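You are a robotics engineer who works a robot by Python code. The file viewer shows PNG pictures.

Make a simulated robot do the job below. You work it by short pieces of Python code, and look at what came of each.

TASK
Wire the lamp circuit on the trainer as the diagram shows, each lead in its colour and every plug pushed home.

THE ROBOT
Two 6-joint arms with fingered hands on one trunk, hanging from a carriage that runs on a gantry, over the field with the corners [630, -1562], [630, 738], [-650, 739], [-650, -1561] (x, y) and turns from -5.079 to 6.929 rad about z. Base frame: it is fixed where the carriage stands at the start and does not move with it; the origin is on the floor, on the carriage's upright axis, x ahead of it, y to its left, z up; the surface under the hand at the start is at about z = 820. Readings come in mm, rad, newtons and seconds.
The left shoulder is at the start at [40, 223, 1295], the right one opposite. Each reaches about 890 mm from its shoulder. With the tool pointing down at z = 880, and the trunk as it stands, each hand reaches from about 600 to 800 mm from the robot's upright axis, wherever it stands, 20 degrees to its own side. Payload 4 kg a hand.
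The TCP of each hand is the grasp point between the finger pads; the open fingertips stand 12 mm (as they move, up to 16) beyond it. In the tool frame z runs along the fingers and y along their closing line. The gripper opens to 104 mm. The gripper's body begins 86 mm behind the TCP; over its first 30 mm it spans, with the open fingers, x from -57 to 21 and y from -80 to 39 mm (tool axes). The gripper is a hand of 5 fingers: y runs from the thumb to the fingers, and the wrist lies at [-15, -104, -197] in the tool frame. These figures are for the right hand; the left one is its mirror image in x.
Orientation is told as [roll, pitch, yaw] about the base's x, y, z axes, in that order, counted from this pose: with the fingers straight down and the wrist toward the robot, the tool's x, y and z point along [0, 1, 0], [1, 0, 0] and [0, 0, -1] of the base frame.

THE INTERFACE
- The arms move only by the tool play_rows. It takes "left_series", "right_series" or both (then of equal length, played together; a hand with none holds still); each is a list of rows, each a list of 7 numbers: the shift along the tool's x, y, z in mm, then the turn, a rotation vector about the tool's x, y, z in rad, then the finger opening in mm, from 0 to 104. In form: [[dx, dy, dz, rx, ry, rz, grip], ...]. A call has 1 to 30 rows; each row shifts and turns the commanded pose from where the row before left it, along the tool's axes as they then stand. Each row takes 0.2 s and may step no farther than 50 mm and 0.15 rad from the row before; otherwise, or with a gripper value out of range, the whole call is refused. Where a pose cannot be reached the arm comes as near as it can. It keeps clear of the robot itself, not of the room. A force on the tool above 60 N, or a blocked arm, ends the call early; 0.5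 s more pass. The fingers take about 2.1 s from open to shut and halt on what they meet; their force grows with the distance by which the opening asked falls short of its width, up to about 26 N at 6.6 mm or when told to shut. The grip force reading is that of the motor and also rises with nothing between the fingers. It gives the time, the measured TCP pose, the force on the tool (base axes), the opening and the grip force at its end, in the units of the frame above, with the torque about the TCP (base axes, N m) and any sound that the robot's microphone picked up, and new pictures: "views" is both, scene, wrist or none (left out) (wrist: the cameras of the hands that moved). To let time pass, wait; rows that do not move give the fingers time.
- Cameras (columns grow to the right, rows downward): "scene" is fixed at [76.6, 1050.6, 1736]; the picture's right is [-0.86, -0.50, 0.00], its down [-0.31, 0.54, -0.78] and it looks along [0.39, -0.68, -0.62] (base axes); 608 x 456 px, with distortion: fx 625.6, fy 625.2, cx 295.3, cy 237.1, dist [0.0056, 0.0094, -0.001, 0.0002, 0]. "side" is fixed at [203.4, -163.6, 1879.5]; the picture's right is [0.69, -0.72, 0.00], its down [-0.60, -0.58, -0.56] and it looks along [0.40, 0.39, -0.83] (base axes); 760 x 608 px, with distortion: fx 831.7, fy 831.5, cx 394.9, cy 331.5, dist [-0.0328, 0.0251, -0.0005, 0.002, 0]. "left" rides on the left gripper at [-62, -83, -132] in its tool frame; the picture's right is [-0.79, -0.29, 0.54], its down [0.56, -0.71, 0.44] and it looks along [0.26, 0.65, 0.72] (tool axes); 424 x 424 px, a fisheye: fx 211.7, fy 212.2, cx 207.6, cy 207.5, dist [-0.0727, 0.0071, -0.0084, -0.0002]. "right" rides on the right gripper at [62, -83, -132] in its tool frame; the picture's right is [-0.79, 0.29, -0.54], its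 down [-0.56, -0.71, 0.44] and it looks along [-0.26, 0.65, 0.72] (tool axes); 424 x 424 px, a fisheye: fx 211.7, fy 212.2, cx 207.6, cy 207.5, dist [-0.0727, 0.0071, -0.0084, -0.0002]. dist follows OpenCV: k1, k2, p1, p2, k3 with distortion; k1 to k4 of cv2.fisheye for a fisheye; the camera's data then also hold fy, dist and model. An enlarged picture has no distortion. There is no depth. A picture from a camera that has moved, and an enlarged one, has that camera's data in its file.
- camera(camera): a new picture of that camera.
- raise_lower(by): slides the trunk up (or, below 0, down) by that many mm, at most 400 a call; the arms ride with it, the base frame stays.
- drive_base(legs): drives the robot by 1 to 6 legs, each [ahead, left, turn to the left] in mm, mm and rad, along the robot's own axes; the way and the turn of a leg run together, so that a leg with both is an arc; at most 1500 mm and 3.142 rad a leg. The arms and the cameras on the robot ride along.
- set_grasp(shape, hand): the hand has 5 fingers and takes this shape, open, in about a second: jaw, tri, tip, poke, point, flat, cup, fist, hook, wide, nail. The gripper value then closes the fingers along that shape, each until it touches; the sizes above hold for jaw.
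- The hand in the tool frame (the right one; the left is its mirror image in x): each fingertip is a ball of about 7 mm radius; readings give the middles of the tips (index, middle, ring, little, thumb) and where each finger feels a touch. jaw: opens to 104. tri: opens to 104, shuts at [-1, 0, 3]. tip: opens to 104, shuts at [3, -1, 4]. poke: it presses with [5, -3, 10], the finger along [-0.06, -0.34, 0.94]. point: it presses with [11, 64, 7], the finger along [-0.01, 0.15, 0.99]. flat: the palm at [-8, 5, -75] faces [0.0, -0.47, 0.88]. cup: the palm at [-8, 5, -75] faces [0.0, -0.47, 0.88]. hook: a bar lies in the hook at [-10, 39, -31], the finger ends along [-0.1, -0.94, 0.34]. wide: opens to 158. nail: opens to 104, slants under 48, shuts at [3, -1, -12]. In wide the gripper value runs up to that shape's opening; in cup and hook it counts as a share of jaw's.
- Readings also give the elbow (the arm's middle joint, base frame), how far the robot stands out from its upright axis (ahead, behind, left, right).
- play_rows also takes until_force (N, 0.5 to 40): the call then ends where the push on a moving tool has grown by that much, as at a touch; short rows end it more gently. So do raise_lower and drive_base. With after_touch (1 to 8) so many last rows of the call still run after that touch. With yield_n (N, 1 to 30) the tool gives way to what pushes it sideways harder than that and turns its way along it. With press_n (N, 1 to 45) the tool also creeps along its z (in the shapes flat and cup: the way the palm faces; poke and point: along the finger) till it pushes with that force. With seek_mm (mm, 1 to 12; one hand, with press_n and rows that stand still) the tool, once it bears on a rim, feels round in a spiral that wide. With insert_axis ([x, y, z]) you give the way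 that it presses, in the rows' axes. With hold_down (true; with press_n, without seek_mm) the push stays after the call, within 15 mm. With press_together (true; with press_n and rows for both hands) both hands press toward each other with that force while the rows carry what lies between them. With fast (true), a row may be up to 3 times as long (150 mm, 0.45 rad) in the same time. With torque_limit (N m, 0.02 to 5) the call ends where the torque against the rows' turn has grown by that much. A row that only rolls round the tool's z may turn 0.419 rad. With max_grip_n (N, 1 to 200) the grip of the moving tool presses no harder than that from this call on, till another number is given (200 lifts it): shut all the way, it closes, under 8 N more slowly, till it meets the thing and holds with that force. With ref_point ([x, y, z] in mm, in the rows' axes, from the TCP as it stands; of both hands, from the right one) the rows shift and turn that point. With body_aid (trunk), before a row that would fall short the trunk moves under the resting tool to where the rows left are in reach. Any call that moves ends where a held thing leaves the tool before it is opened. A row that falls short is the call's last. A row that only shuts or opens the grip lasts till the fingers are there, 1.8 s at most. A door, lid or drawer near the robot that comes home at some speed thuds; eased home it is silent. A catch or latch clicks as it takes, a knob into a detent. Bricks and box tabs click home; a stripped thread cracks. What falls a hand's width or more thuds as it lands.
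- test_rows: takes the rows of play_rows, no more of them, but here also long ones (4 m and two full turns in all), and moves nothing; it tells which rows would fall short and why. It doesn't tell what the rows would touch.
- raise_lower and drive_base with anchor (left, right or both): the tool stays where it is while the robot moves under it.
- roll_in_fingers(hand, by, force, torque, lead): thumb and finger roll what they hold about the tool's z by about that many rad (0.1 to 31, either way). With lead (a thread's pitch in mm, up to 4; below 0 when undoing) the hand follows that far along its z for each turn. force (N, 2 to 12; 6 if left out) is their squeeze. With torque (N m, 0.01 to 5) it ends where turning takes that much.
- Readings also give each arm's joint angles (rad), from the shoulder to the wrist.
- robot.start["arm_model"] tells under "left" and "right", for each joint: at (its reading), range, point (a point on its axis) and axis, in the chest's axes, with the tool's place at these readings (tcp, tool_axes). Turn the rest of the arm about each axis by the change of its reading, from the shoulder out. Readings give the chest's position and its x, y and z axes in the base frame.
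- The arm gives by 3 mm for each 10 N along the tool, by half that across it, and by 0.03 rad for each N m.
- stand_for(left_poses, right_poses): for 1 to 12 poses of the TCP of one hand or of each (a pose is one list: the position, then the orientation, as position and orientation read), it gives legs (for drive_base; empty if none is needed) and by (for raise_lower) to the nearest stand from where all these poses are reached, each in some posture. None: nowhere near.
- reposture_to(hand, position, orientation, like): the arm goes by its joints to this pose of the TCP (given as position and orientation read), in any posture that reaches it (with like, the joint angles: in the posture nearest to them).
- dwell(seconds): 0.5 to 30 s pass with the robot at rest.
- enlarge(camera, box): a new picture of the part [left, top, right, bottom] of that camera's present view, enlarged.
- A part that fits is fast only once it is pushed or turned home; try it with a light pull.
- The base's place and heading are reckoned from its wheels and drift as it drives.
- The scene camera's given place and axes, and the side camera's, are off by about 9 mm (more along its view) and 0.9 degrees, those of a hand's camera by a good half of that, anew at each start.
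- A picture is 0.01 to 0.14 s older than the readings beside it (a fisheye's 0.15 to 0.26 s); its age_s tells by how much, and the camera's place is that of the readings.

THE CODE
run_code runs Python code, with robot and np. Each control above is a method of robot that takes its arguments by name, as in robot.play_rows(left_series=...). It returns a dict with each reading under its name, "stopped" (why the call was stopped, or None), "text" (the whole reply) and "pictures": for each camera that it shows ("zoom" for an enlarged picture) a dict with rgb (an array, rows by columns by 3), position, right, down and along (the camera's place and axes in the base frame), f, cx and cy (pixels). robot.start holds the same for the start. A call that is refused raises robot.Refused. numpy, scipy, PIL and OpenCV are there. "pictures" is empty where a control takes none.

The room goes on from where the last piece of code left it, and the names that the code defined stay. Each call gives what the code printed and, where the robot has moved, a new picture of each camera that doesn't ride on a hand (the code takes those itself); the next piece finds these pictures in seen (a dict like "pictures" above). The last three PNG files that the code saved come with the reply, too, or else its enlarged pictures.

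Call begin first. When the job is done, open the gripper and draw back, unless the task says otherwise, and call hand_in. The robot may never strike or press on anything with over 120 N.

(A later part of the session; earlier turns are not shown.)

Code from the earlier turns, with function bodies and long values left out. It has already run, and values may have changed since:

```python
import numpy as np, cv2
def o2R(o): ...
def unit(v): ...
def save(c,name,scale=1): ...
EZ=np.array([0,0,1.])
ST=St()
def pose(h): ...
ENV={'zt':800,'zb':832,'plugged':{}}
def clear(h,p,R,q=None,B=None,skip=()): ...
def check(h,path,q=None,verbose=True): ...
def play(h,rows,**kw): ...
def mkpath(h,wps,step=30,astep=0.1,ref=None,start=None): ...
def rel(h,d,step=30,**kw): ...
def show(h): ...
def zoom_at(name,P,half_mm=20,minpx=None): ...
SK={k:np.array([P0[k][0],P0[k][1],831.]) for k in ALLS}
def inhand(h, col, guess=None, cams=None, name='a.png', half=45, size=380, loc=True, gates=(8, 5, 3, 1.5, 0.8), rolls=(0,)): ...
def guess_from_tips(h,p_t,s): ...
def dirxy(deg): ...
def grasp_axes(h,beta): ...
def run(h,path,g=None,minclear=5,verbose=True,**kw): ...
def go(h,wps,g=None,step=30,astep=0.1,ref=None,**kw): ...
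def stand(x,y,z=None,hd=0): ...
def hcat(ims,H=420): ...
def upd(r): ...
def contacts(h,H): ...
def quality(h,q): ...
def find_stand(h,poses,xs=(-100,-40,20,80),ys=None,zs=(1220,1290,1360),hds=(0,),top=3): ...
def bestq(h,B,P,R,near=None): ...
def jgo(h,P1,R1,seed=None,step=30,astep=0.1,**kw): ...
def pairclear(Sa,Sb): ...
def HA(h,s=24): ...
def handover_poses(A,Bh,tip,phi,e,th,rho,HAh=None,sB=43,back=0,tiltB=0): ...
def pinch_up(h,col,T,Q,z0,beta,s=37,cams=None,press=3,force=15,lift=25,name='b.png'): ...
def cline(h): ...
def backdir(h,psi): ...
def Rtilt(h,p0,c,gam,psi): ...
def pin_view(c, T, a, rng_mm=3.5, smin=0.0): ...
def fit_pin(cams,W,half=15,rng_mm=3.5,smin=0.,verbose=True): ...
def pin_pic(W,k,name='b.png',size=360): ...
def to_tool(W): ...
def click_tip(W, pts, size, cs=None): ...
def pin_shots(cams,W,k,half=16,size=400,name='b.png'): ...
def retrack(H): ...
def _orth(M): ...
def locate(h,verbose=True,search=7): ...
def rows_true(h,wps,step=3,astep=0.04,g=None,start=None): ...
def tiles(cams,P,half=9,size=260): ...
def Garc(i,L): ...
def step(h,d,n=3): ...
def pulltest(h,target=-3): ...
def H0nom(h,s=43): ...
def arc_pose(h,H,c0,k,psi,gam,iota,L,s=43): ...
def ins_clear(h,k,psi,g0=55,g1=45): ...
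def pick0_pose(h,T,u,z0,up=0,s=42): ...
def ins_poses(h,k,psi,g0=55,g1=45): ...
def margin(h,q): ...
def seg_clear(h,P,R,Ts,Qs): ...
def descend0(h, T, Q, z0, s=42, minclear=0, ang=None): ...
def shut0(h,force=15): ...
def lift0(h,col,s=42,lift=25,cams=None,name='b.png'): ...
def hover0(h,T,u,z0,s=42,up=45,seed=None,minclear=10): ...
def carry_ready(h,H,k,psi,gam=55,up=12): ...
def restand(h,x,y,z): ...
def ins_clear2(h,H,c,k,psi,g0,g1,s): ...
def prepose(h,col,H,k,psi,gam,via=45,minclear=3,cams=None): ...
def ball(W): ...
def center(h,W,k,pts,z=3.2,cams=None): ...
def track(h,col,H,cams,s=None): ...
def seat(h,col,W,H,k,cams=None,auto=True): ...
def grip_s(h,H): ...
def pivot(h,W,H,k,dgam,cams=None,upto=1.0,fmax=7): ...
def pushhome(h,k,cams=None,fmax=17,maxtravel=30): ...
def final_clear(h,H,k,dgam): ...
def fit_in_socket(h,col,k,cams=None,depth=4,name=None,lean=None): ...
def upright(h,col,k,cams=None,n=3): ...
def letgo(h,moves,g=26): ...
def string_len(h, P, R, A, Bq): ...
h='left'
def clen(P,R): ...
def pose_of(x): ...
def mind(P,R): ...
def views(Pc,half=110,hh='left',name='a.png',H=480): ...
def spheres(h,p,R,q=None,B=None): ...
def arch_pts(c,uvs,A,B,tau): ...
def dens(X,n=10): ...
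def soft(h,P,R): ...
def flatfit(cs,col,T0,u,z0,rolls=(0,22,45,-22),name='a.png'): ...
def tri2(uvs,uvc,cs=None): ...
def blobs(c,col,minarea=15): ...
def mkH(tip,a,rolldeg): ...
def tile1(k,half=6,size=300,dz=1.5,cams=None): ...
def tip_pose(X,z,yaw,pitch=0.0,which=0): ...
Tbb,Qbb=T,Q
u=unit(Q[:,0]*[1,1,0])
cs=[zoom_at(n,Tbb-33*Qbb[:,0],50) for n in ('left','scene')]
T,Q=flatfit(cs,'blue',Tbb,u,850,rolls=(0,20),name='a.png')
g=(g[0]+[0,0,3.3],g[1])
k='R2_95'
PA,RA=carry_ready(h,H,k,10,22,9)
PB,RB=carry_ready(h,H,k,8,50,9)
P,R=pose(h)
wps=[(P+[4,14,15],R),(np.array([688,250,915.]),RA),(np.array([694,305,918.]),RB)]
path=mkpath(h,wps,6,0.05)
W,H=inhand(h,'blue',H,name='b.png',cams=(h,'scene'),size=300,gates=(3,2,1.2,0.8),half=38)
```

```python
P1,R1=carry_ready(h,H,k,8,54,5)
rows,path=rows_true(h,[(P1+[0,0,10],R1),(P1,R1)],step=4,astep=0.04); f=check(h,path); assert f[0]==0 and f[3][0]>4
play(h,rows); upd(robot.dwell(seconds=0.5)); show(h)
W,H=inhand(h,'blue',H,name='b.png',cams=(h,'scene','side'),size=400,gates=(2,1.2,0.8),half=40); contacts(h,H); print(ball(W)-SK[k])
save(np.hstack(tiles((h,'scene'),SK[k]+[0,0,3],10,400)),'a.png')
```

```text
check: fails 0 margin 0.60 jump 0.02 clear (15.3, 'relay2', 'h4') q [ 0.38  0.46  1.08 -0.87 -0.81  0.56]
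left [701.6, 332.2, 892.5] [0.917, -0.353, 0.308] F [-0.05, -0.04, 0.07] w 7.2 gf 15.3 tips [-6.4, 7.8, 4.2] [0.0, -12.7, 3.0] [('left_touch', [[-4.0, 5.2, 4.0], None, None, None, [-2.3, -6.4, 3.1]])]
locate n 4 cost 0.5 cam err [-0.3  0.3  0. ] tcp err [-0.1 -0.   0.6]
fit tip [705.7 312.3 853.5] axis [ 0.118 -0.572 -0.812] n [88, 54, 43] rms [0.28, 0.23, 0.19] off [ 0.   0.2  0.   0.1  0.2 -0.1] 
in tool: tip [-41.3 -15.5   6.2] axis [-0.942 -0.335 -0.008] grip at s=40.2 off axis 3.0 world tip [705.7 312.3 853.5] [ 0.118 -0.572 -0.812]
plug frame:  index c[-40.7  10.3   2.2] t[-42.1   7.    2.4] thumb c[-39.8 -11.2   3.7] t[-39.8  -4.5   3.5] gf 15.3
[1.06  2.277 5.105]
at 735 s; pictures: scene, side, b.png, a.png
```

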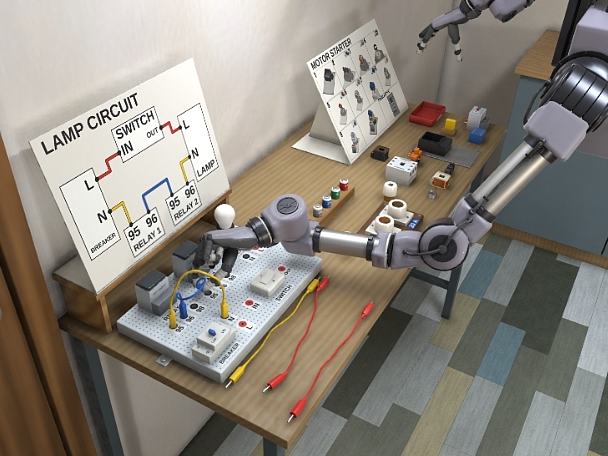

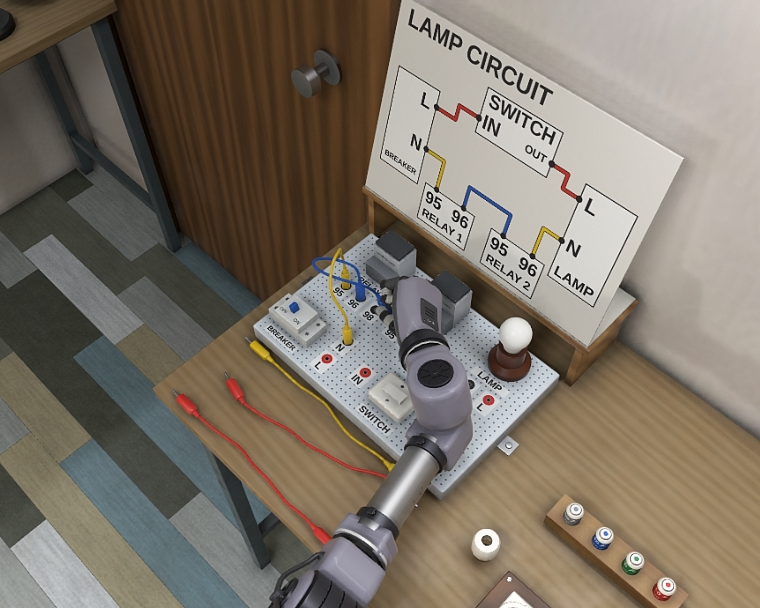

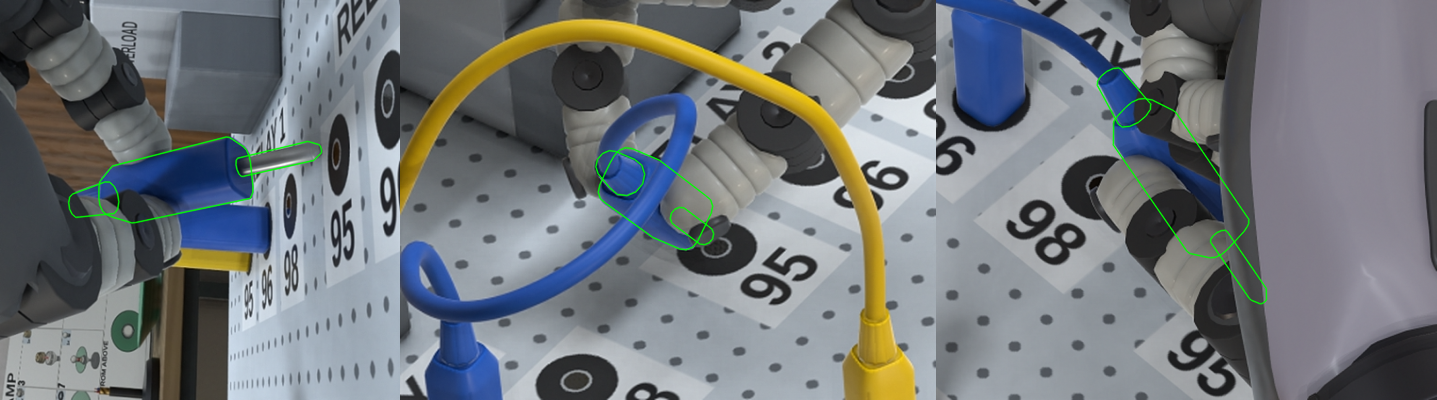

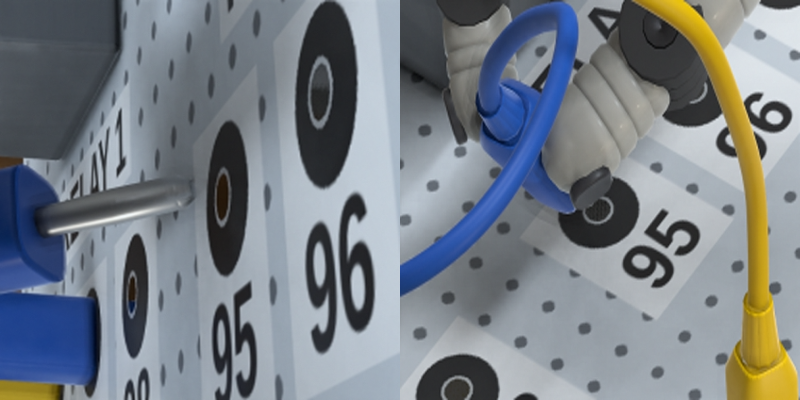

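```python
def seat2(h,col,W,H,k,cams=None):
    cams=cams or (h,'scene','side'); a=W[1][:,0]; bk=unit(a*[1,1,0]); lat=np.cross(EZ,bk)
    F=step(h,SK[k]+[0,0,2.2]-0.4*bk-ball(W)); log=[np.round(F,1).tolist()]; pics=tile1(k,8,260,2)
    F=step(h,[0,0,-1.2]); log.append(np.round(F,1).tolist()); tr=0
    while F[2]<1.6 and tr<8:
        F=step(h,unit(a-1.6*EZ)*0.8+lat*np.clip(0.6*(F@lat),-.5,.5)*(abs(F@lat)>0.45)); tr+=1; log.append(np.round(F,1).tolist())
    print(log); pics+=tile1(k,8,260,2)
    F=step(h,1.2*bk); print('probe',np.round([F@bk,F@lat,F[2]],1))
    W2,H2=inhand(h,col,H,name='b.png',cams=cams,size=330,gates=(1.8,1.2,0.8),half=40); contacts(h,H2); print('ball-socket',np.round(ball(W2)-SK[k],1))
    pics+=tiles((h,'scene'),SK[k]+[0,0,2],8,260); save(np.hstack(pics),'a.png'); return W2,H2
W,H=seat2(h,'blue',W,H,k)
```

```text
[[0.3, -0.2, 0.2], [-0.3, 0.3, 0.1], [-0.2, -0.2, -0.3], [0.1, 0.3, 0.3], [-0.3, 0.7, 0.6], [-0.3, 1.1, 1.7]]
probe [-1.1 -0.1  1.8]
locate n 4 cost 3.6 cam err [0.9 1.7 0.3] tcp err [0.3 0.4 1.1]
fit tip [704.8 310.  847.5] axis [ 0.105 -0.547 -0.83 ] n [88, 60, 47] rms [0.27, 0.25, 0.2] off [ 0.   0.1 -0.   0.   0.1 -0. ] 
in tool: tip [-40.7 -16.2   6.8] axis [-0.937 -0.348  0.021] grip at s=40.0 off axis 2.4 world tip [704.8 310.  847.5] [ 0.105 -0.547 -0.83 ]
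plug frame:  index c[-40.6  10.6   1.5] t[-41.1   7.1   1.2] thumb c[-39.4 -10.9   3.3] t[-40.7  -5.    3.3] gf 14.7
ball-socket [ 0.2 -0.  -0.9]
at 741 s; pictures: scene, side, b.png, a.png
```

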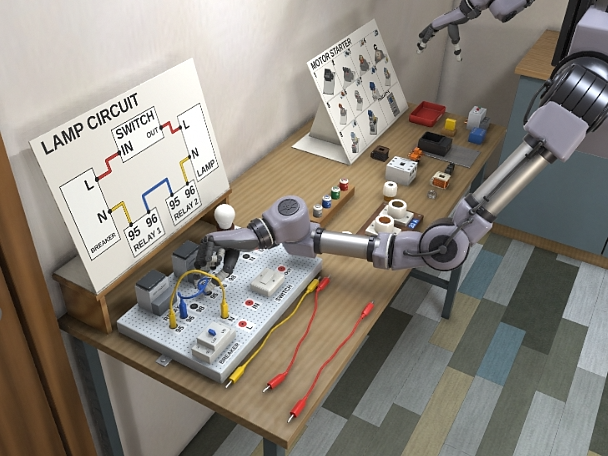

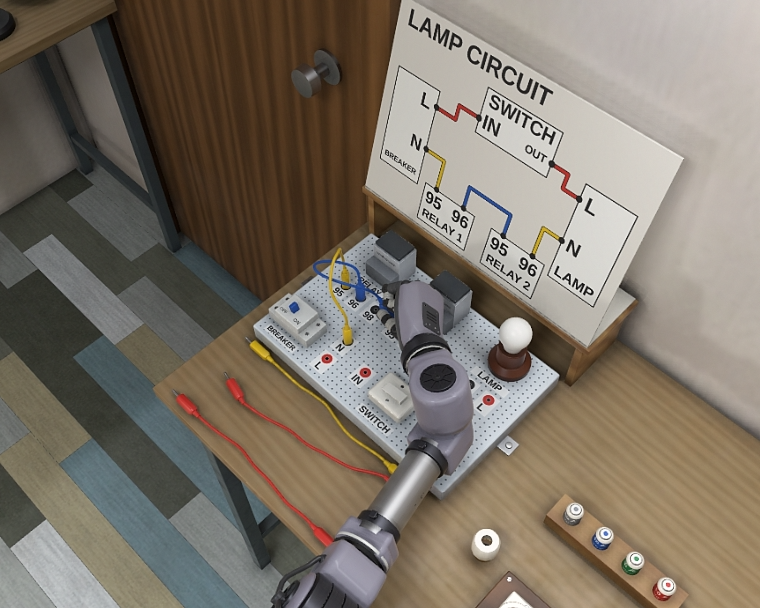

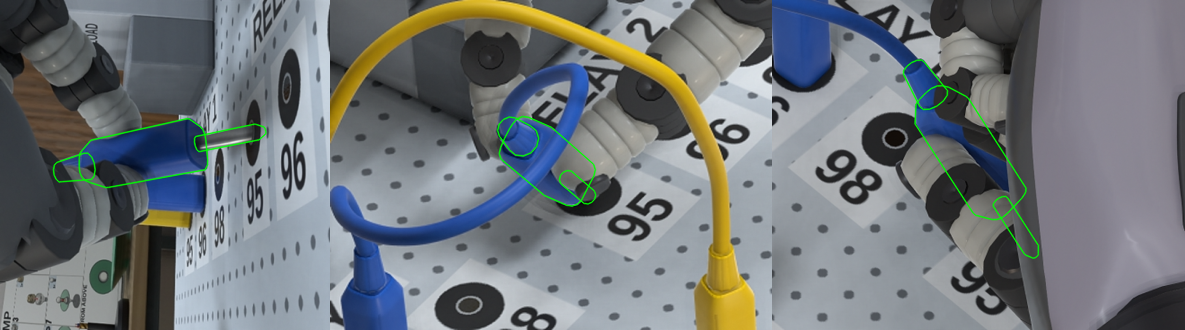

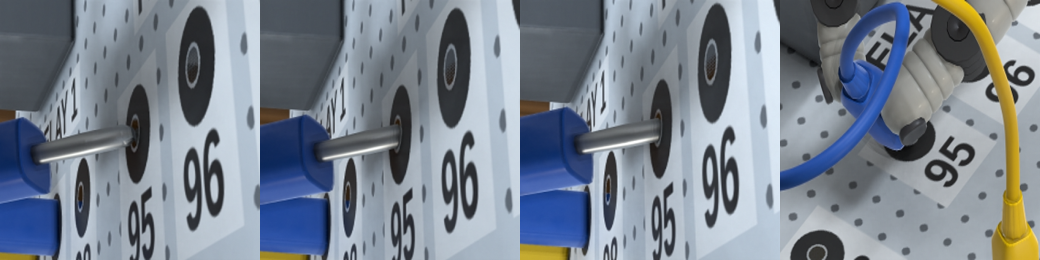

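```python
for dg in (8,12,16): print(dg,final_clear(h,H,k,dg))
pivot(h,W,H,k,12); show(h)
l=upright(h,'blue',k); print(l)
```

```text
8 (True, array([ 0.37,  0.44,  1.14, -0.72, -0.86,  0.51]), [(6.4, 'relay2s', 'h2'), (11.3, 'relay2', 'h5'), (15.7, 'board', 'h7')])
12 (True, array([ 0.37,  0.45,  1.17, -0.61, -0.88,  0.47]), [(7.2, 'relay2s', 'h2'), (12.8, 'relay2', 'h4'), (15.8, 'board', 'h7')])
16 (True, array([ 0.38,  0.47,  1.2 , -0.51, -0.9 ,  0.45]), [(8.1, 'relay2s', 'h2'), (13.4, 'relay2', 'h4'), (15.9, 'board', 'h7')])
start incl 56 L 37.2 s 40.0
  incl 60 [-0.15  1.89  3.13] 15.4
  incl 65 [-0.84  2.64  2.88] 15.2
  incl 70 [-1.19  2.01  2.44] 14.7
  incl 75 [-0.79 -0.1   2.08] 15.1
  incl 80 [-0.06  0.81  0.65] 14.3
  incl 85 [1.18 0.97 1.35] 15.3
  incl 90 [1.23 0.88 1.1 ] 14.4
left [704.6, 308.3, 888.3] [0.701, -0.32, 0.374] F [1.23, 0.88, 1.1] w 6.9 gf 14.4 tips [-6.7, 7.8, 3.2] [2.8, -8.2, 1.9] [('left_touch', [[-5.0, 5.5, 3.1], None, None, None, [0.7, -5.8, 2.1]])]
  in socket: depth 4.7 lean deg [0.6 3.5] score 170
  F [1.45 1.09 1.77]
  in socket: depth 5.1 lean deg [1.  0.7] score 168
0.021588771709275572
at 751 s; pictures: scene, side, b.png
```

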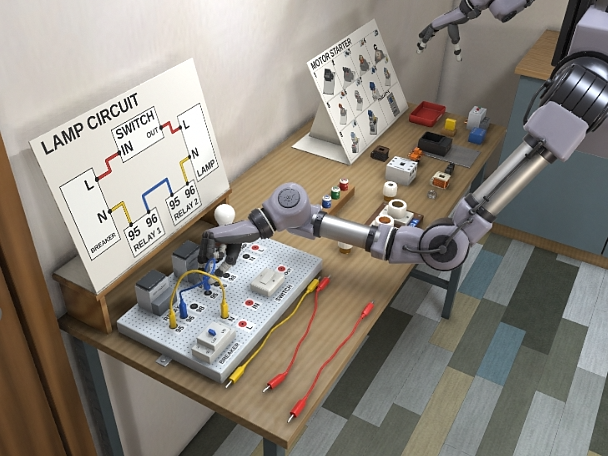

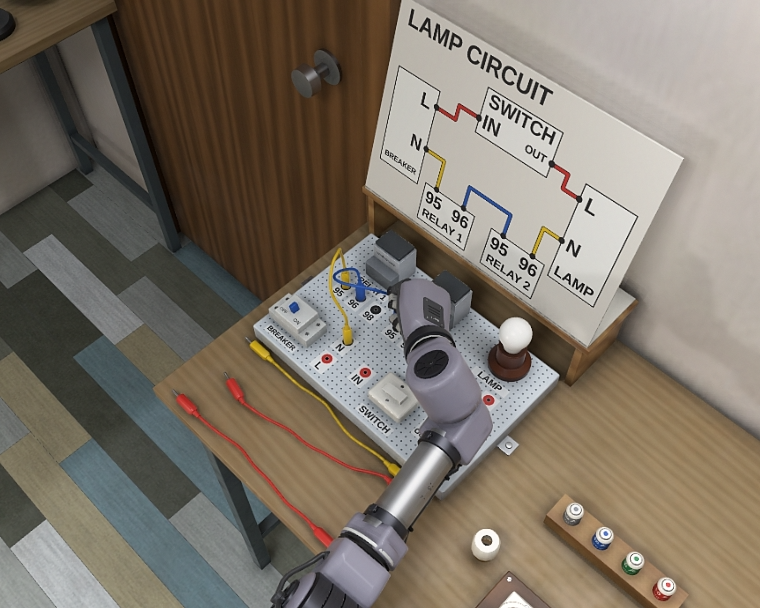

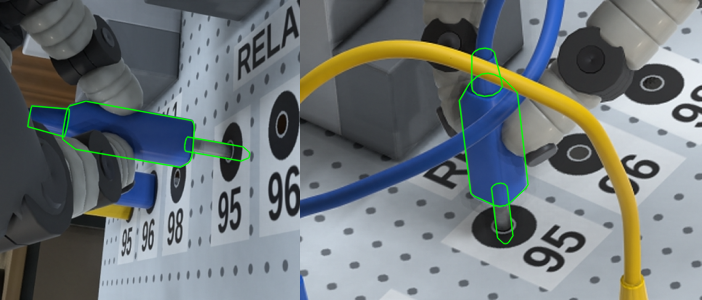

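```python
snap=pushhome(h,k); show(h)
if snap: pulltest(h)
```

```text
heard snap
snap True travel 28.2 [[-0.9, 0.2, 15.3], [-0.7, -0.5, 15.1], [-1.6, 0.4, 14.8], [0.4, 0.6, 14.8], [0.5, 0.3, 14.2], [1.2, 0.1, 10.3]] gf 15.0
after [ 1.51 -0.29 12.18]
left [704.2, 304.6, 864.9] [0.703, -0.328, 0.371] F [1.51, -0.29, 12.18] w 7.0 gf 15.0 tips [-5.8, 6.7, 2.4] [7.9, -5.6, 0.0] [('left_touch', [[-4.4, 4.7, 3.0], None, None, None, [6.0, -3.6, 0.2]])]
pull [ 2.06  0.31 -2.63]
at 778 s; pictures: scene, side, a.png
```

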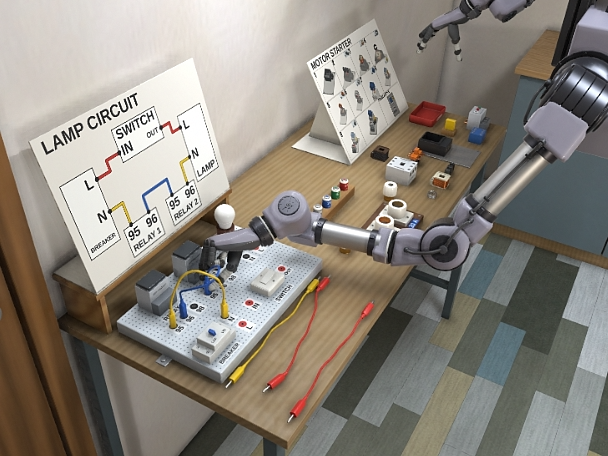

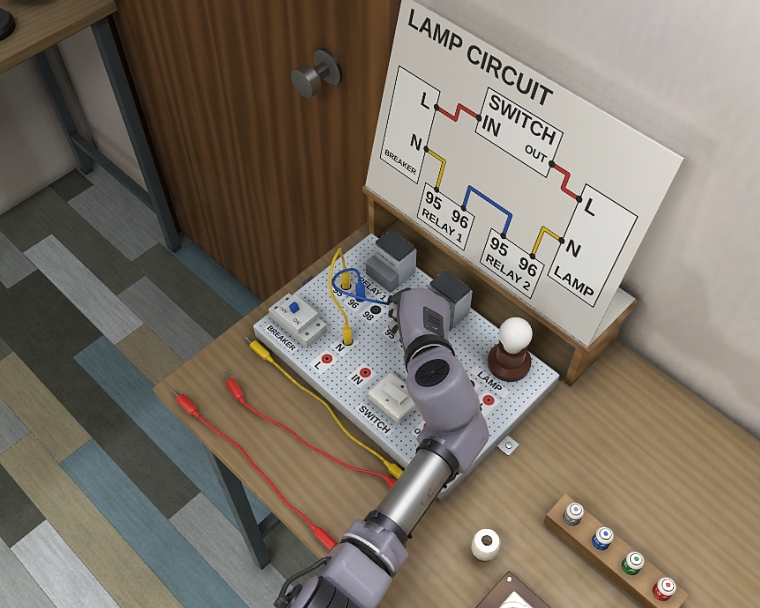

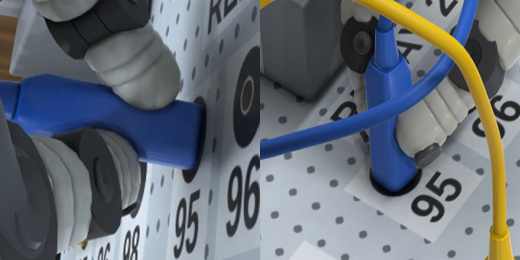

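```python
letgo(h,[np.array([-2,-14,12.]),np.array([-5,-35,32.]),np.array([-12,-55,70.])],g=22)
ENV['plugged']['R2_95']=SK['R2_95']; show(h)
views([690,320,910],135)
```

```text
check: fails 0 margin 0.55 jump 0.02 clear (2.2, 'relay2s', 'h2') q [ 0.34  0.4   1.49 -0.58 -1.13  0.31]
out [0.3, 0.1, -0.3]
left [690.2, 250.1, 937.0] [0.702, -0.317, 0.375] F [0.3, 0.1, -0.3] w 23.0 gf 0.1 tips [-7.1, 16.5, 4.5] [-0.3, -19.4, 2.8] []
at 783 s; pictures: scene, side, a.png
```

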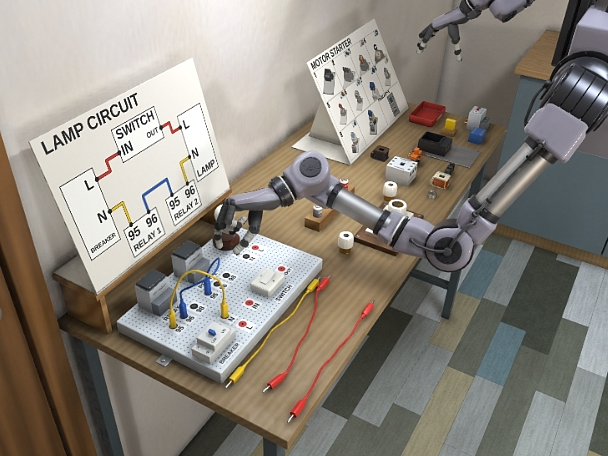

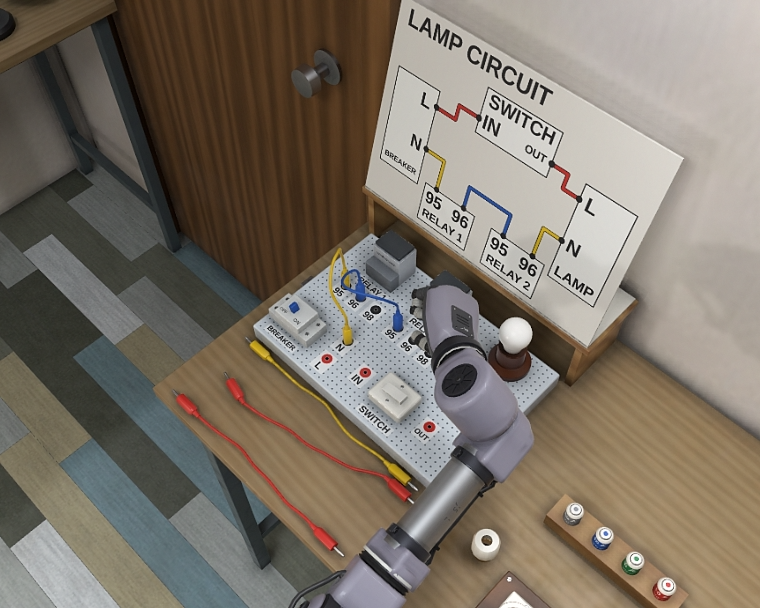

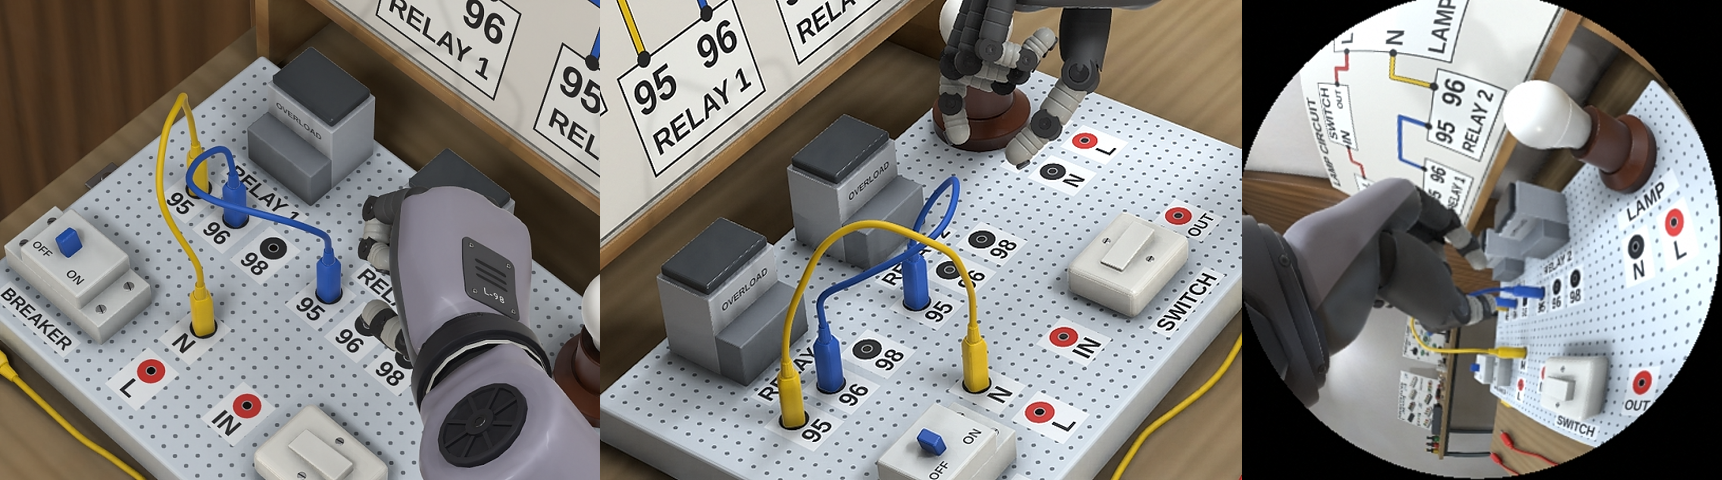

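```python
P,R=pose(h); go(h,[(P+[-20,0,90],R)],step=15); upd(robot.dwell(seconds=0.5))
ca=zoom_at('side',np.array([480,290,820.]),215); save(ca,'a.png'); cb=zoom_at('scene',np.array([480,290,820.]),215); save(cb,'b.png')
ST.grip[h]=13
def tab(k,psis,extra=()):
    old=dict(ENV['plugged'])
    for e in extra: ENV['plugged'][e]=SK[e]
    for psi in psis: print(k,psi,ins_clear(h,k,psi),[soft(h,*x)[0] for x in ins_poses(h,k,psi)])
    ENV['plugged']=old
tab('BL',range(-90,70,15)); tab('IN',range(-45,60,15),['BL'])
tab('R2_98',(-10,0,10,20)); tab('R2_96',(-20,-10,0,10,20)); tab('LN',(-30,-15,0,10),['R2_96'])
tab('OUT',range(-60,60,20),['LN','IN']); tab('LL',(-45,-30,-15,0,15,30),['LN','OUT'])
ST.grip[h]=22
```

```text
check: fails 0 margin 0.55 jump 0.04 clear (53.0, 'lamp', 'h5') q [ 0.38  0.47  1.72 -0.45 -1.36  0.15]
BL -90 ['8 BN/h0', '16 breakerb/h8', '11 breakerb/h8'] [1.4, 17.8, 30.3]
BL -75 ['5 BN/h0', '16 BN/h0', '17 breakerb/h7'] [1.0, 13.8, 30.4]
BL -60 ['4 BN/h0', '14 BN/h0', '19 breakerb/h7'] [-3.0, 12.2, 30.6]
BL -45 ['3 BN/h1', '12 BN/h1', '21 BN/h0'] [-6.1, 9.6, 28.8]
BL -30 ['2 BN/h1', '8 BN/h1', '16 BN/h1'] [-5.1, 7.8, 25.4]
BL -15 ['0 BN/h3', '5 BN/h2', '10 BN/h1'] [-4.6, 6.6, 19.9]
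BL 0 ['-4 BN/h3', '1 BN/h2', '5 BN/h2'] [1.8, 2.1, 13.5]
BL 15 ['-4 BN/h3', '-1 BN/h3', '-1 BN/h2'] [4.3, -0.2, 6.4]
BL 30 ['-4 switch/h28', '-1 BN/h3', '-10 BN/h3'] [5.1, -3.3, -3.2]
BL 45 ['-4 switch/h28', '0 BN/h3', '-10 BN/h3'] [6.7, -5.1, -7.7]
BL 60 ['3 BN/h4', '5 BN/h3', '-3 BN/h3'] [4.0, -7.5, -4.5]
IN -45 ['19 BN/h7', '23 switch/h1', '9 switch/h1'] [9.5, 29.2, 52.9]
IN -30 ['21 BN/h7', '25 switch/h1', '11 switch/h1'] [3.8, 31.4, 54.8]
IN -15 ['20 BL/h7', '28 switch/h9', '14 switch/h1'] [8.7, 32.5, 54.9]
IN 0 ['18 board/h28', '24 switch/h9', '9 switch/h8'] [4.5, 29.7, 53.7]
IN 15 ['17 board/h28', '20 switch/h8', '6 switch/h8'] [8.6, 29.2, 50.8]
IN 30 ['16 switch/h9', '18 switch/h8', '4 switch/h8'] [15.1, 26.4, 45.0]
IN 45 ['15 switch/h9', '16 switch/h8', '4 switch/h8'] [19.3, 26.0, 39.3]
R2_98 -10 ['10 relay2s/h1', '17 relay2s/h1', '18 lamp/h6'] [75.8, 90.1, 108.3]
R2_98 0 ['11 relay2s/h1', '12 lamp/h6', '9 lamp/h6'] [70.5, 89.5, 110.4]
R2_98 10 ['13 relay2s/h2', '10 lamp/h6', '4 lamp/h6'] [67.1, 89.7, 112.6]
R2_98 20 ['14 relay2s/h2', '15 lamp/h6', '9 lamp/h6'] [66.0, 90.8, 114.8]
R2_96 -20 ['-5 R2_95/h7', '5 R2_95/h7', '13 relay2s/h1'] [54.4, 63.3, 77.1]
R2_96 -10 ['-4 R2_95/h7', '7 R2_95/h7', '10 relay2s/h1'] [53.6, 65.3, 80.5]
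R2_96 0 ['0 R2_95/h0', '9 R2_95/h0', '8 relay2s/h2'] [51.4, 65.4, 83.7]
R2_96 10 ['-4 R2_95/h0', '7 R2_95/h0', '6 relay2s/h2'] [46.7, 64.7, 85.9]
R2_96 20 ['-5 R2_95/h0', '5 R2_95/h0', '5 relay2s/h2'] [42.6, 65.0, 88.0]
LN -30 ['11 lamp/h3', '16 lamp/h3', '21 lamp/h3'] [143.3, 157.7, 171.5]
LN -15 ['7 lamp/h3', '9 lamp/h3', '12 lamp/h3'] [136.9, 156.3, 176.2]
LN 0 ['5 lamp/h3', '5 lamp/h3', '5 lamp/h3'] [132.7, 156.8, 179.5]
LN 10 ['0 lamp/h6', '0 lamp/h5', '-1 lamp/h5'] [132.4, 158.0, 181.8]
OUT -60 ['9 switch/h7', '16 switch/h7', '16 switch/h8'] [136.9, 150.4, 163.3]
OUT -40 ['7 switch/h7', '17 switch/h7', '20 switch/h7'] [129.1, 149.6, 170.1]
OUT -20 ['8 switch/h7', '18 switch/h7', '24 switch/h7'] [125.4, 150.9, 174.5]
OUT 0 ['-1 roll/h28', '14 roll/h28', '15 roll/h28'] [126.6, 152.3, 175.9]
OUT 20 ['10 switch/h0', '20 stuff/h28', '12 stuff/h28'] [127.6, 150.1, 171.8]
OUT 40 ['10 switch/h0', '18 switch/h0', '18 stuff/h28'] [133.3, 148.6, 164.9]
LL -45 ['-1 LN/h7', '6 LN/h7', '15 LN/h7'] [178.8, 189.4, 201.3]
LL -30 ['-2 LN/h7', '7 LN/h7', '17 roll/h28'] [175.9, 191.3, 206.1]
LL -15 ['-1 LN/h7', '10 LN/h7', '18 stuff/h28'] [169.1, 190.3, 210.8]
LL 0 ['2 LN/h0', '5 stuff/h28', '0 stuff/h28'] [166.0, 191.1, 214.2]
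LL 15 ['0 LN/h0', '-3 stuff/h28', '-4 stuff/h28'] [167.2, 193.6, 217.0]
LL 30 ['-4 stuff/h28', '-4 stuff/h28', '-4 stuff/h28'] [166.6, 192.1, 215.3]
at 786 s; pictures: scene, side, a.png, b.png
```

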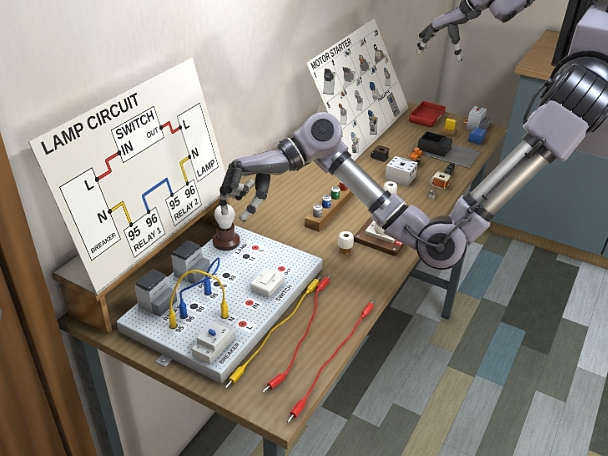

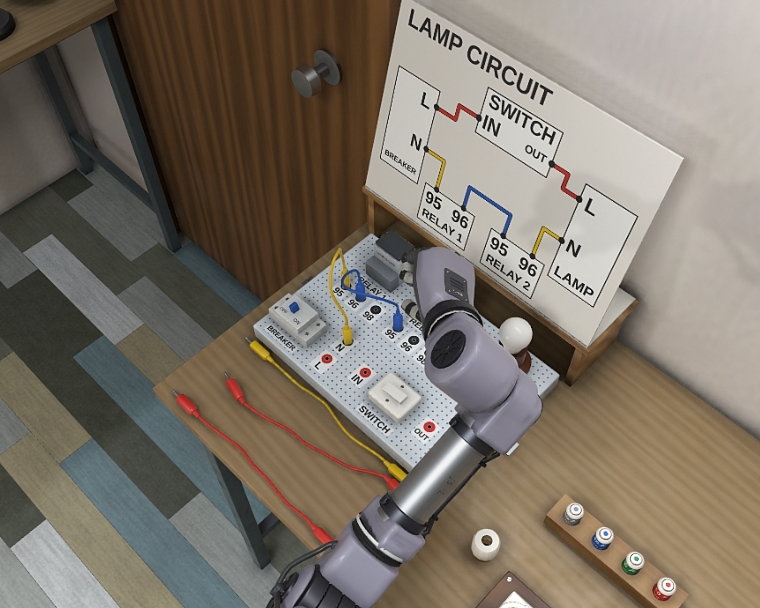

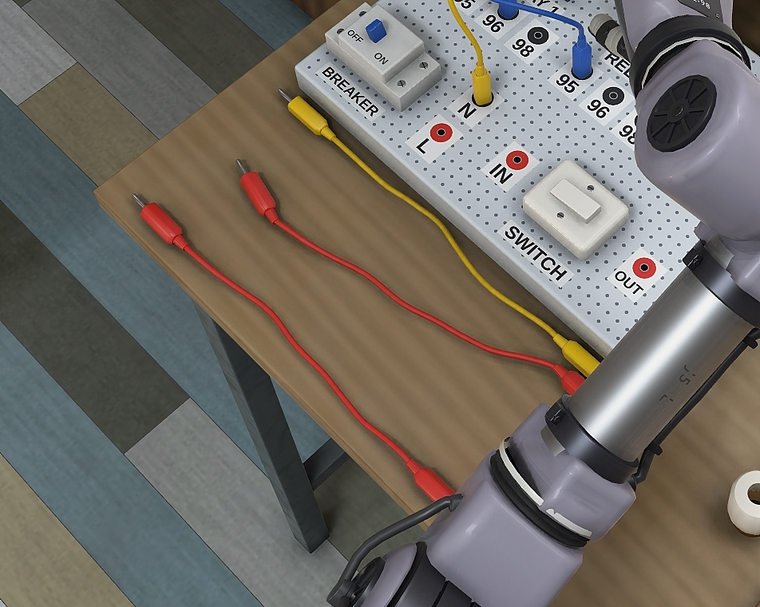

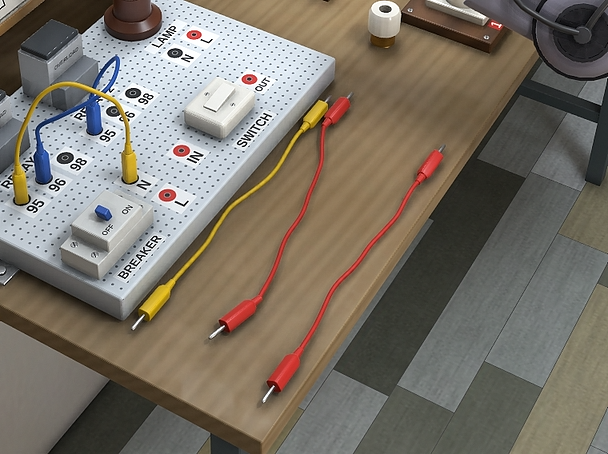

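```python
Pp,Rp_=pick0_pose(h,[505,110],dirxy(-85),820,0)
r1=find_stand(h,[(Pp,Rp_),(Pp+[20,0,0],Rp_),(Pp+[0,0,80],Rp_)],xs=(-140,-100,-60,-20,20),ys=[-420,-360,-300,-240],zs=(1220,1290,1360))
for psi in (-90,-75,-60):
    r2=find_stand(h,ins_poses(h,'BL',psi,60,45),xs=(-120,-60,0,60,120),ys=[-80,0,80,160,240],zs=(1150,1220,1290,1360,1430)); print(psi,np.round(r2[2][1],2))
r3=find_stand(h,ins_poses(h,'IN',-15),xs=(-120,-60,0,60,120),ys=[-320,-240,-160,-80,0],zs=(1150,1220,1290,1360))
```

```text
now -1.00 [(0.79, (20, -420, 0, 1290)), (0.77, (-20, -420, 0, 1290)), (0.73, (-20, -420, 0, 1220))]
now -1.00 [(0.82, (-60, -80, 0, 1150)), (0.71, (-60, 0, 0, 1150)), (0.69, (0, -80, 0, 1220))]
-90 [ 0.48  0.73  1.37  1.76 -0.97 -2.02]
now 0.17 [(0.63, (-120, -80, 0, 1150)), (0.59, (-60, 0, 0, 1150)), (0.58, (-120, -80, 0, 1220))]
-75 [ 0.57  0.55  1.34  1.33 -0.78 -1.79]
now -1.00 [(0.47, (-120, -80, 0, 1150)), (0.46, (0, 0, 0, 1150)), (0.45, (-60, -80, 0, 1150))]
-60 [ 0.49  0.43  1.47  0.77 -0.62 -1.34]
now 0.43 [(0.66, (60, -240, 0, 1150)), (0.62, (120, -240, 0, 1220)), (0.6, (60, -320, 0, 1150))]
at 786 s; pictures: none, as the robot has not moved
```

```python
stand(-20,-400,1290)
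hover0(h,[520,108],dirxy(-85),820,41,up=60)
cs=[zoom_at(n,np.array([530,145,826.]),55) for n in ('left','scene')]
Tr,Qr=flatfit(cs,'red',[528,108],dirxy(-80),820,name='a.png')
Ty,Qy=flatfit(cs,'yellow',[545,122],dirxy(-90),820,name='b.png')
```

```text
stand [ -16.7   -399.2     -0.002 1289.3  ]
check: fails 0 margin 0.65 jump 0.13 clear (38.9, 'board', 'h0') q [ 0.21  0.69  1.55  0.44 -1.16  0.39]
locate n 4 cost 0.4 cam err [-0.3  0.3  0. ] tcp err [-0.1  0.7  1.2]
flat tip [526.2 105.3 829.3] dir -92.1 pitch 3.2 roll -23 scores [103, 98, 102, 105]
flat tip [544.1 121.1 827.3] dir -90.3 pitch 1.5 roll -9 scores [106, 106, 97, 104]
at 792 s; pictures: scene, side, a.png, b.png
```

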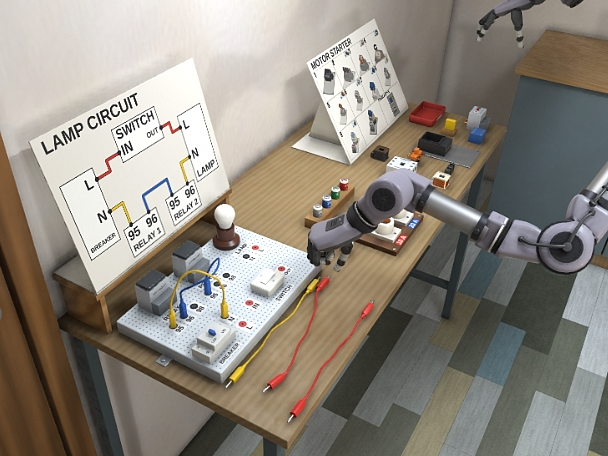

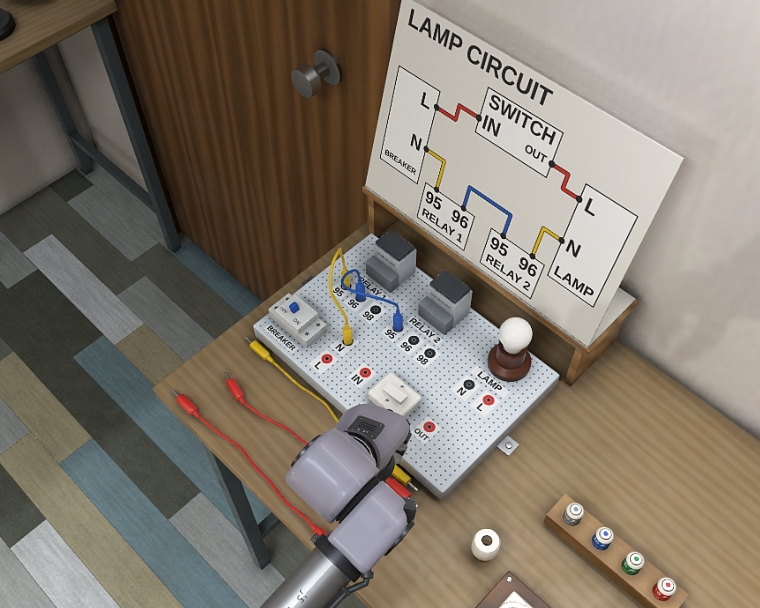

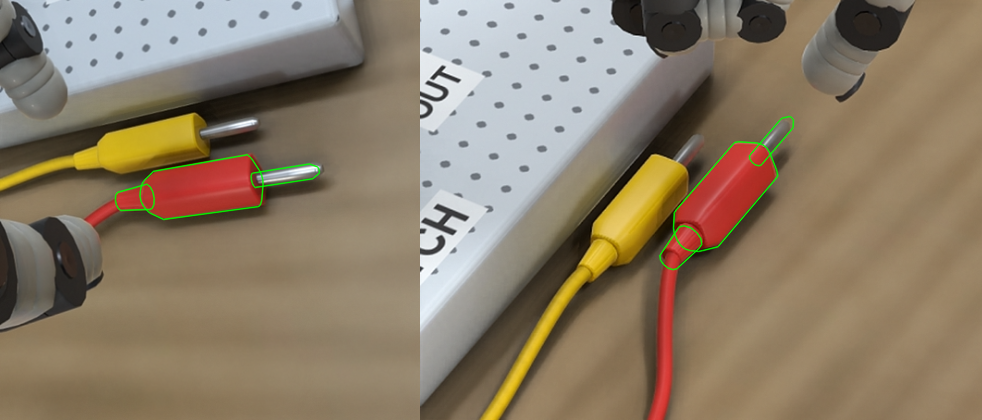

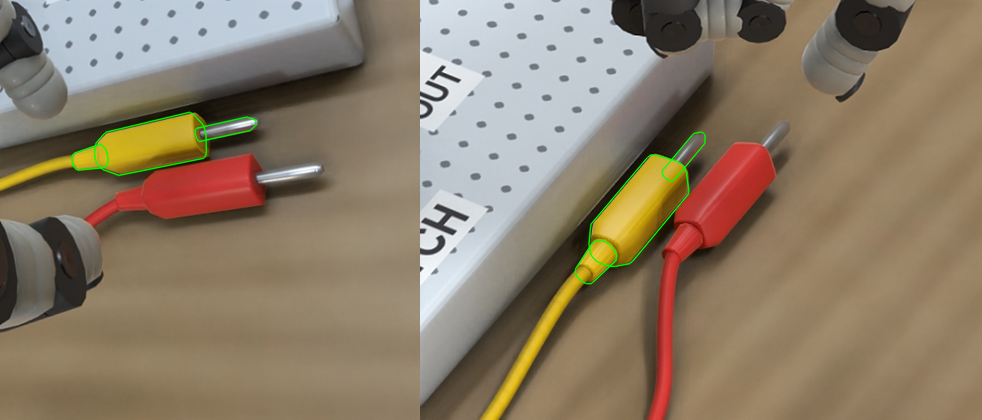

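```python
def chroma(rgb,col):
    f=cv2.GaussianBlur(rgb.astype(np.float32),(0,0),1.0); R,G,B=f[...,0],f[...,1],f[...,2]; s=R+G+B+20
    return {'red':(R-G)/s-0.25,'yellow':np.minimum((G-B)/s-0.2,0.3-(R-G)/s),'blue':(B-R)/s-0.15}[col]
Tr,Qr=flatfit(cs,'red',[528,108],dirxy(-88),820,name='a.png')
fi=np.array(ST.r['left_fingertips'][0]); print(fi)
def idx_pose(X,yaw,pitch=0.0):
    R=o2R([0,pitch,yaw]); return np.array(X,float)-R@fi,R
for pitch in (0,-0.1):
  for yaw in (0.2,0.5):
    for X in ((535,143,838),(528,143,832)):
        P,R=idx_pose(X,yaw,pitch); print(pitch,yaw,X,clear(h,P,R)[:2])
```

```text
flat tip [527.1 104.7 827.5] dir -91.3 pitch 1.3 roll -27 scores [153, 72, 154, 154]
[-7.3 19.3  4. ]
0 0.2 (535, 143, 838) [(6.0, 'board', 'h2'), (11.5, 'table', 'h0')]
0 0.2 (528, 143, 832) [(5.5, 'table', 'h0'), (10.0, 'board', 'h3')]
0 0.5 (535, 143, 838) [(6.7, 'board', 'h2'), (11.5, 'table', 'h0')]
0 0.5 (528, 143, 832) [(5.5, 'table', 'h0'), (10.7, 'board', 'h3')]
-0.1 0.2 (535, 143, 838) [(8.1, 'board', 'h1'), (8.4, 'table', 'h7')]
-0.1 0.2 (528, 143, 832) [(2.4, 'table', 'h7'), (12.4, 'board', 'h2')]
-0.1 0.5 (535, 143, 838) [(8.4, 'table', 'h7'), (8.8, 'board', 'h1')]
-0.1 0.5 (528, 143, 832) [(2.4, 'table', 'h7'), (13.0, 'board', 'h2')]
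at 792 s; pictures: a.png
```

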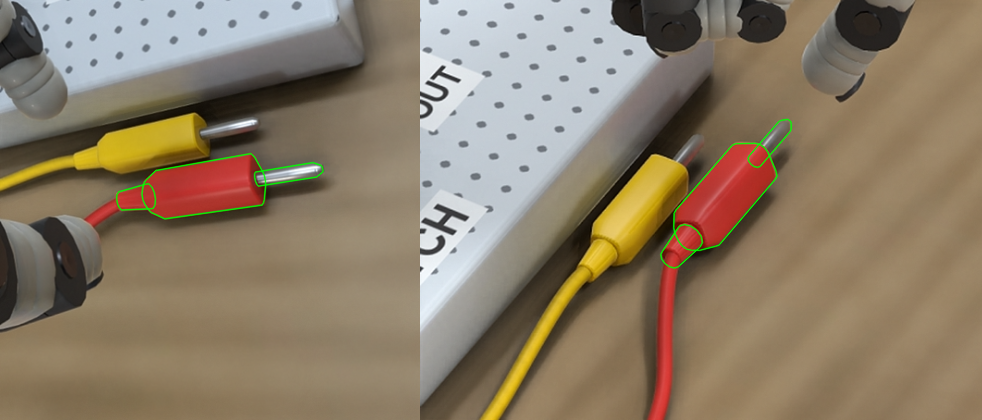

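```python
P,R=idx_pose((534.5,141,846),0.25,-0.03)
rows,path=rows_true(h,[(P+[0,0,20],R),(P,R)],step=7,astep=0.06); f=check(h,path); assert f[0]==0 and f[3][0]>3
play(h,rows); z=846
for i in range(10):
    F=step(h,[0,0,-1.3],2); z-=1.3
    if F[2]>1.0: break
print(z,F,ST.r['left_touch'])
for i in range(8):
    dz=-1.3 if (z>833 and F[2]<2.0) else 0; F=step(h,[-2.5,0,dz],1); z+=dz; print(round(z,1),np.round(F,1))
rel(h,[-14,0,0],step=3,until_force=3); rel(h,[3,0,3]); rel(h,[0,0,45],step=12); upd(robot.dwell(seconds=0.5)); locate(h)
cs=[zoom_at(n,np.array([510,140,826.]),55) for n in ('left','scene')]
Tr,Qr=flatfit(cs,'red',[492,104],dirxy(-95),820,name='a.png')
```

```text
check: fails 0 margin 0.81 jump 0.03 clear (9.4, 'board', 'h1') q [ 0.17  0.66  1.49  0.51 -1.01  0.24]
835.6000000000004 [ 0.49 -0.38  1.44] [[-7.2, 16.8, 8.2], None, None, None, None]
Traceback (most recent call last):
  File "code154", line 9, in <module>
    dz=-1.3 if (z>833 and F[2]<2.0) else 0; F=step(h,[-2.5,0,dz],1); z+=dz; print(round(z,1),np.round(F,1))
                                              ~~~~^^^^^^^^^^^^^^^^^
  File "code73", line 3, in step
    r=play(h,[[*[float(x) for x in pose(h)[1].T@np.array(d,float)],0,0,0,ST.grip[h]]]+[[0,0,0,0,0,0,ST.grip[h]]]*n); return np.array(r[h+'_mean force'])
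                                                                                                                                     ~^^^^^^^^^^^^^^^^^
KeyError: 'left_mean force'
at 801 s; pictures: scene, side
```

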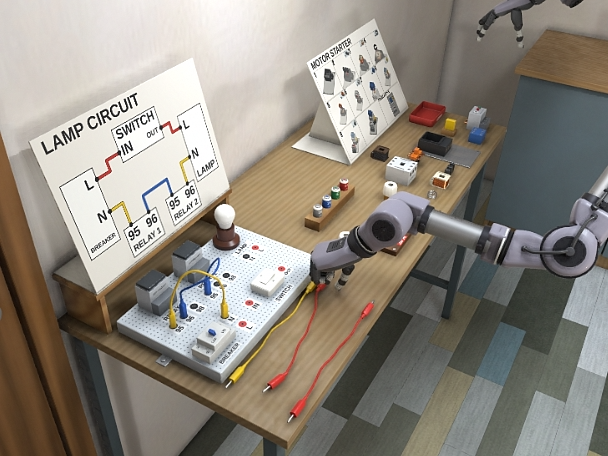

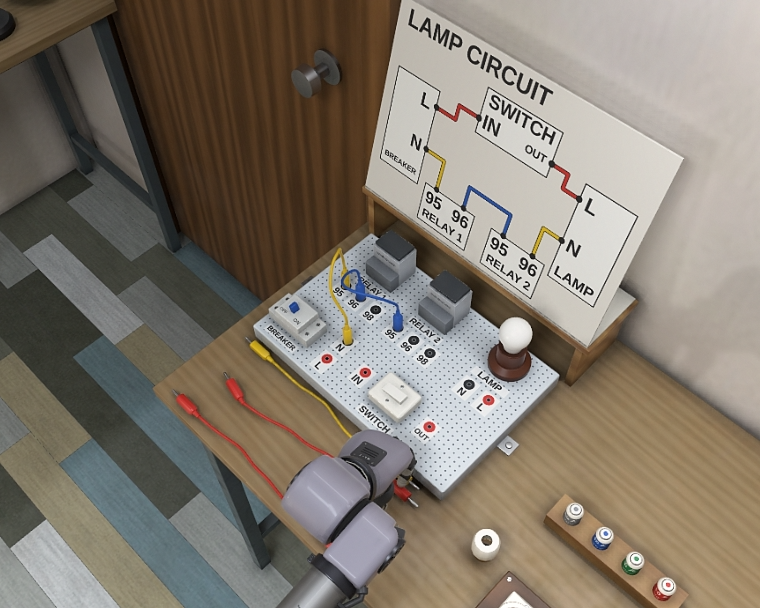

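```python
z-=1.3; F=np.array(ST.r['left_contact_force']); print(F)
for i in range(7):
    dz=-1.0 if (z>832.5 and F[2]<2.0) else 0; F=step(h,[-2.5,0,dz],2); z+=dz; print(round(z,1),np.round(F,1))
rel(h,[-14,0,0],step=3,until_force=3); rel(h,[3,0,3]); rel(h,[0,0,45],step=12); upd(robot.dwell(seconds=0.5)); locate(h)
cs=[zoom_at(n,np.array([510,140,826.]),55) for n in ('left','scene')]
Tr,Qr=flatfit(cs,'red',[492,104],dirxy(-95),820,name='a.png')
```

```text
[ 1.  -0.4  4.4]
834.3 [1.6 0.6 5.5]
834.3 [ 2.3 -0.8  5.4]
834.3 [1.8 0.  5.6]
834.3 [2.2 0.2 4.5]
834.3 [ 2.2 -0.2  5.2]
834.3 [1.  0.1 4.3]
834.3 [ 2.8 -0.7  5.2]
locate n 4 cost 1.5 cam err [-1.7  0.  -0.1] tcp err [-0.1  0.1 -0. ]
flat tip [483.6 105.3 826.1] dir -96.8 pitch 0.5 roll 5 scores [167, 95, 100, 167]
at 813 s; pictures: scene, side, a.png
```

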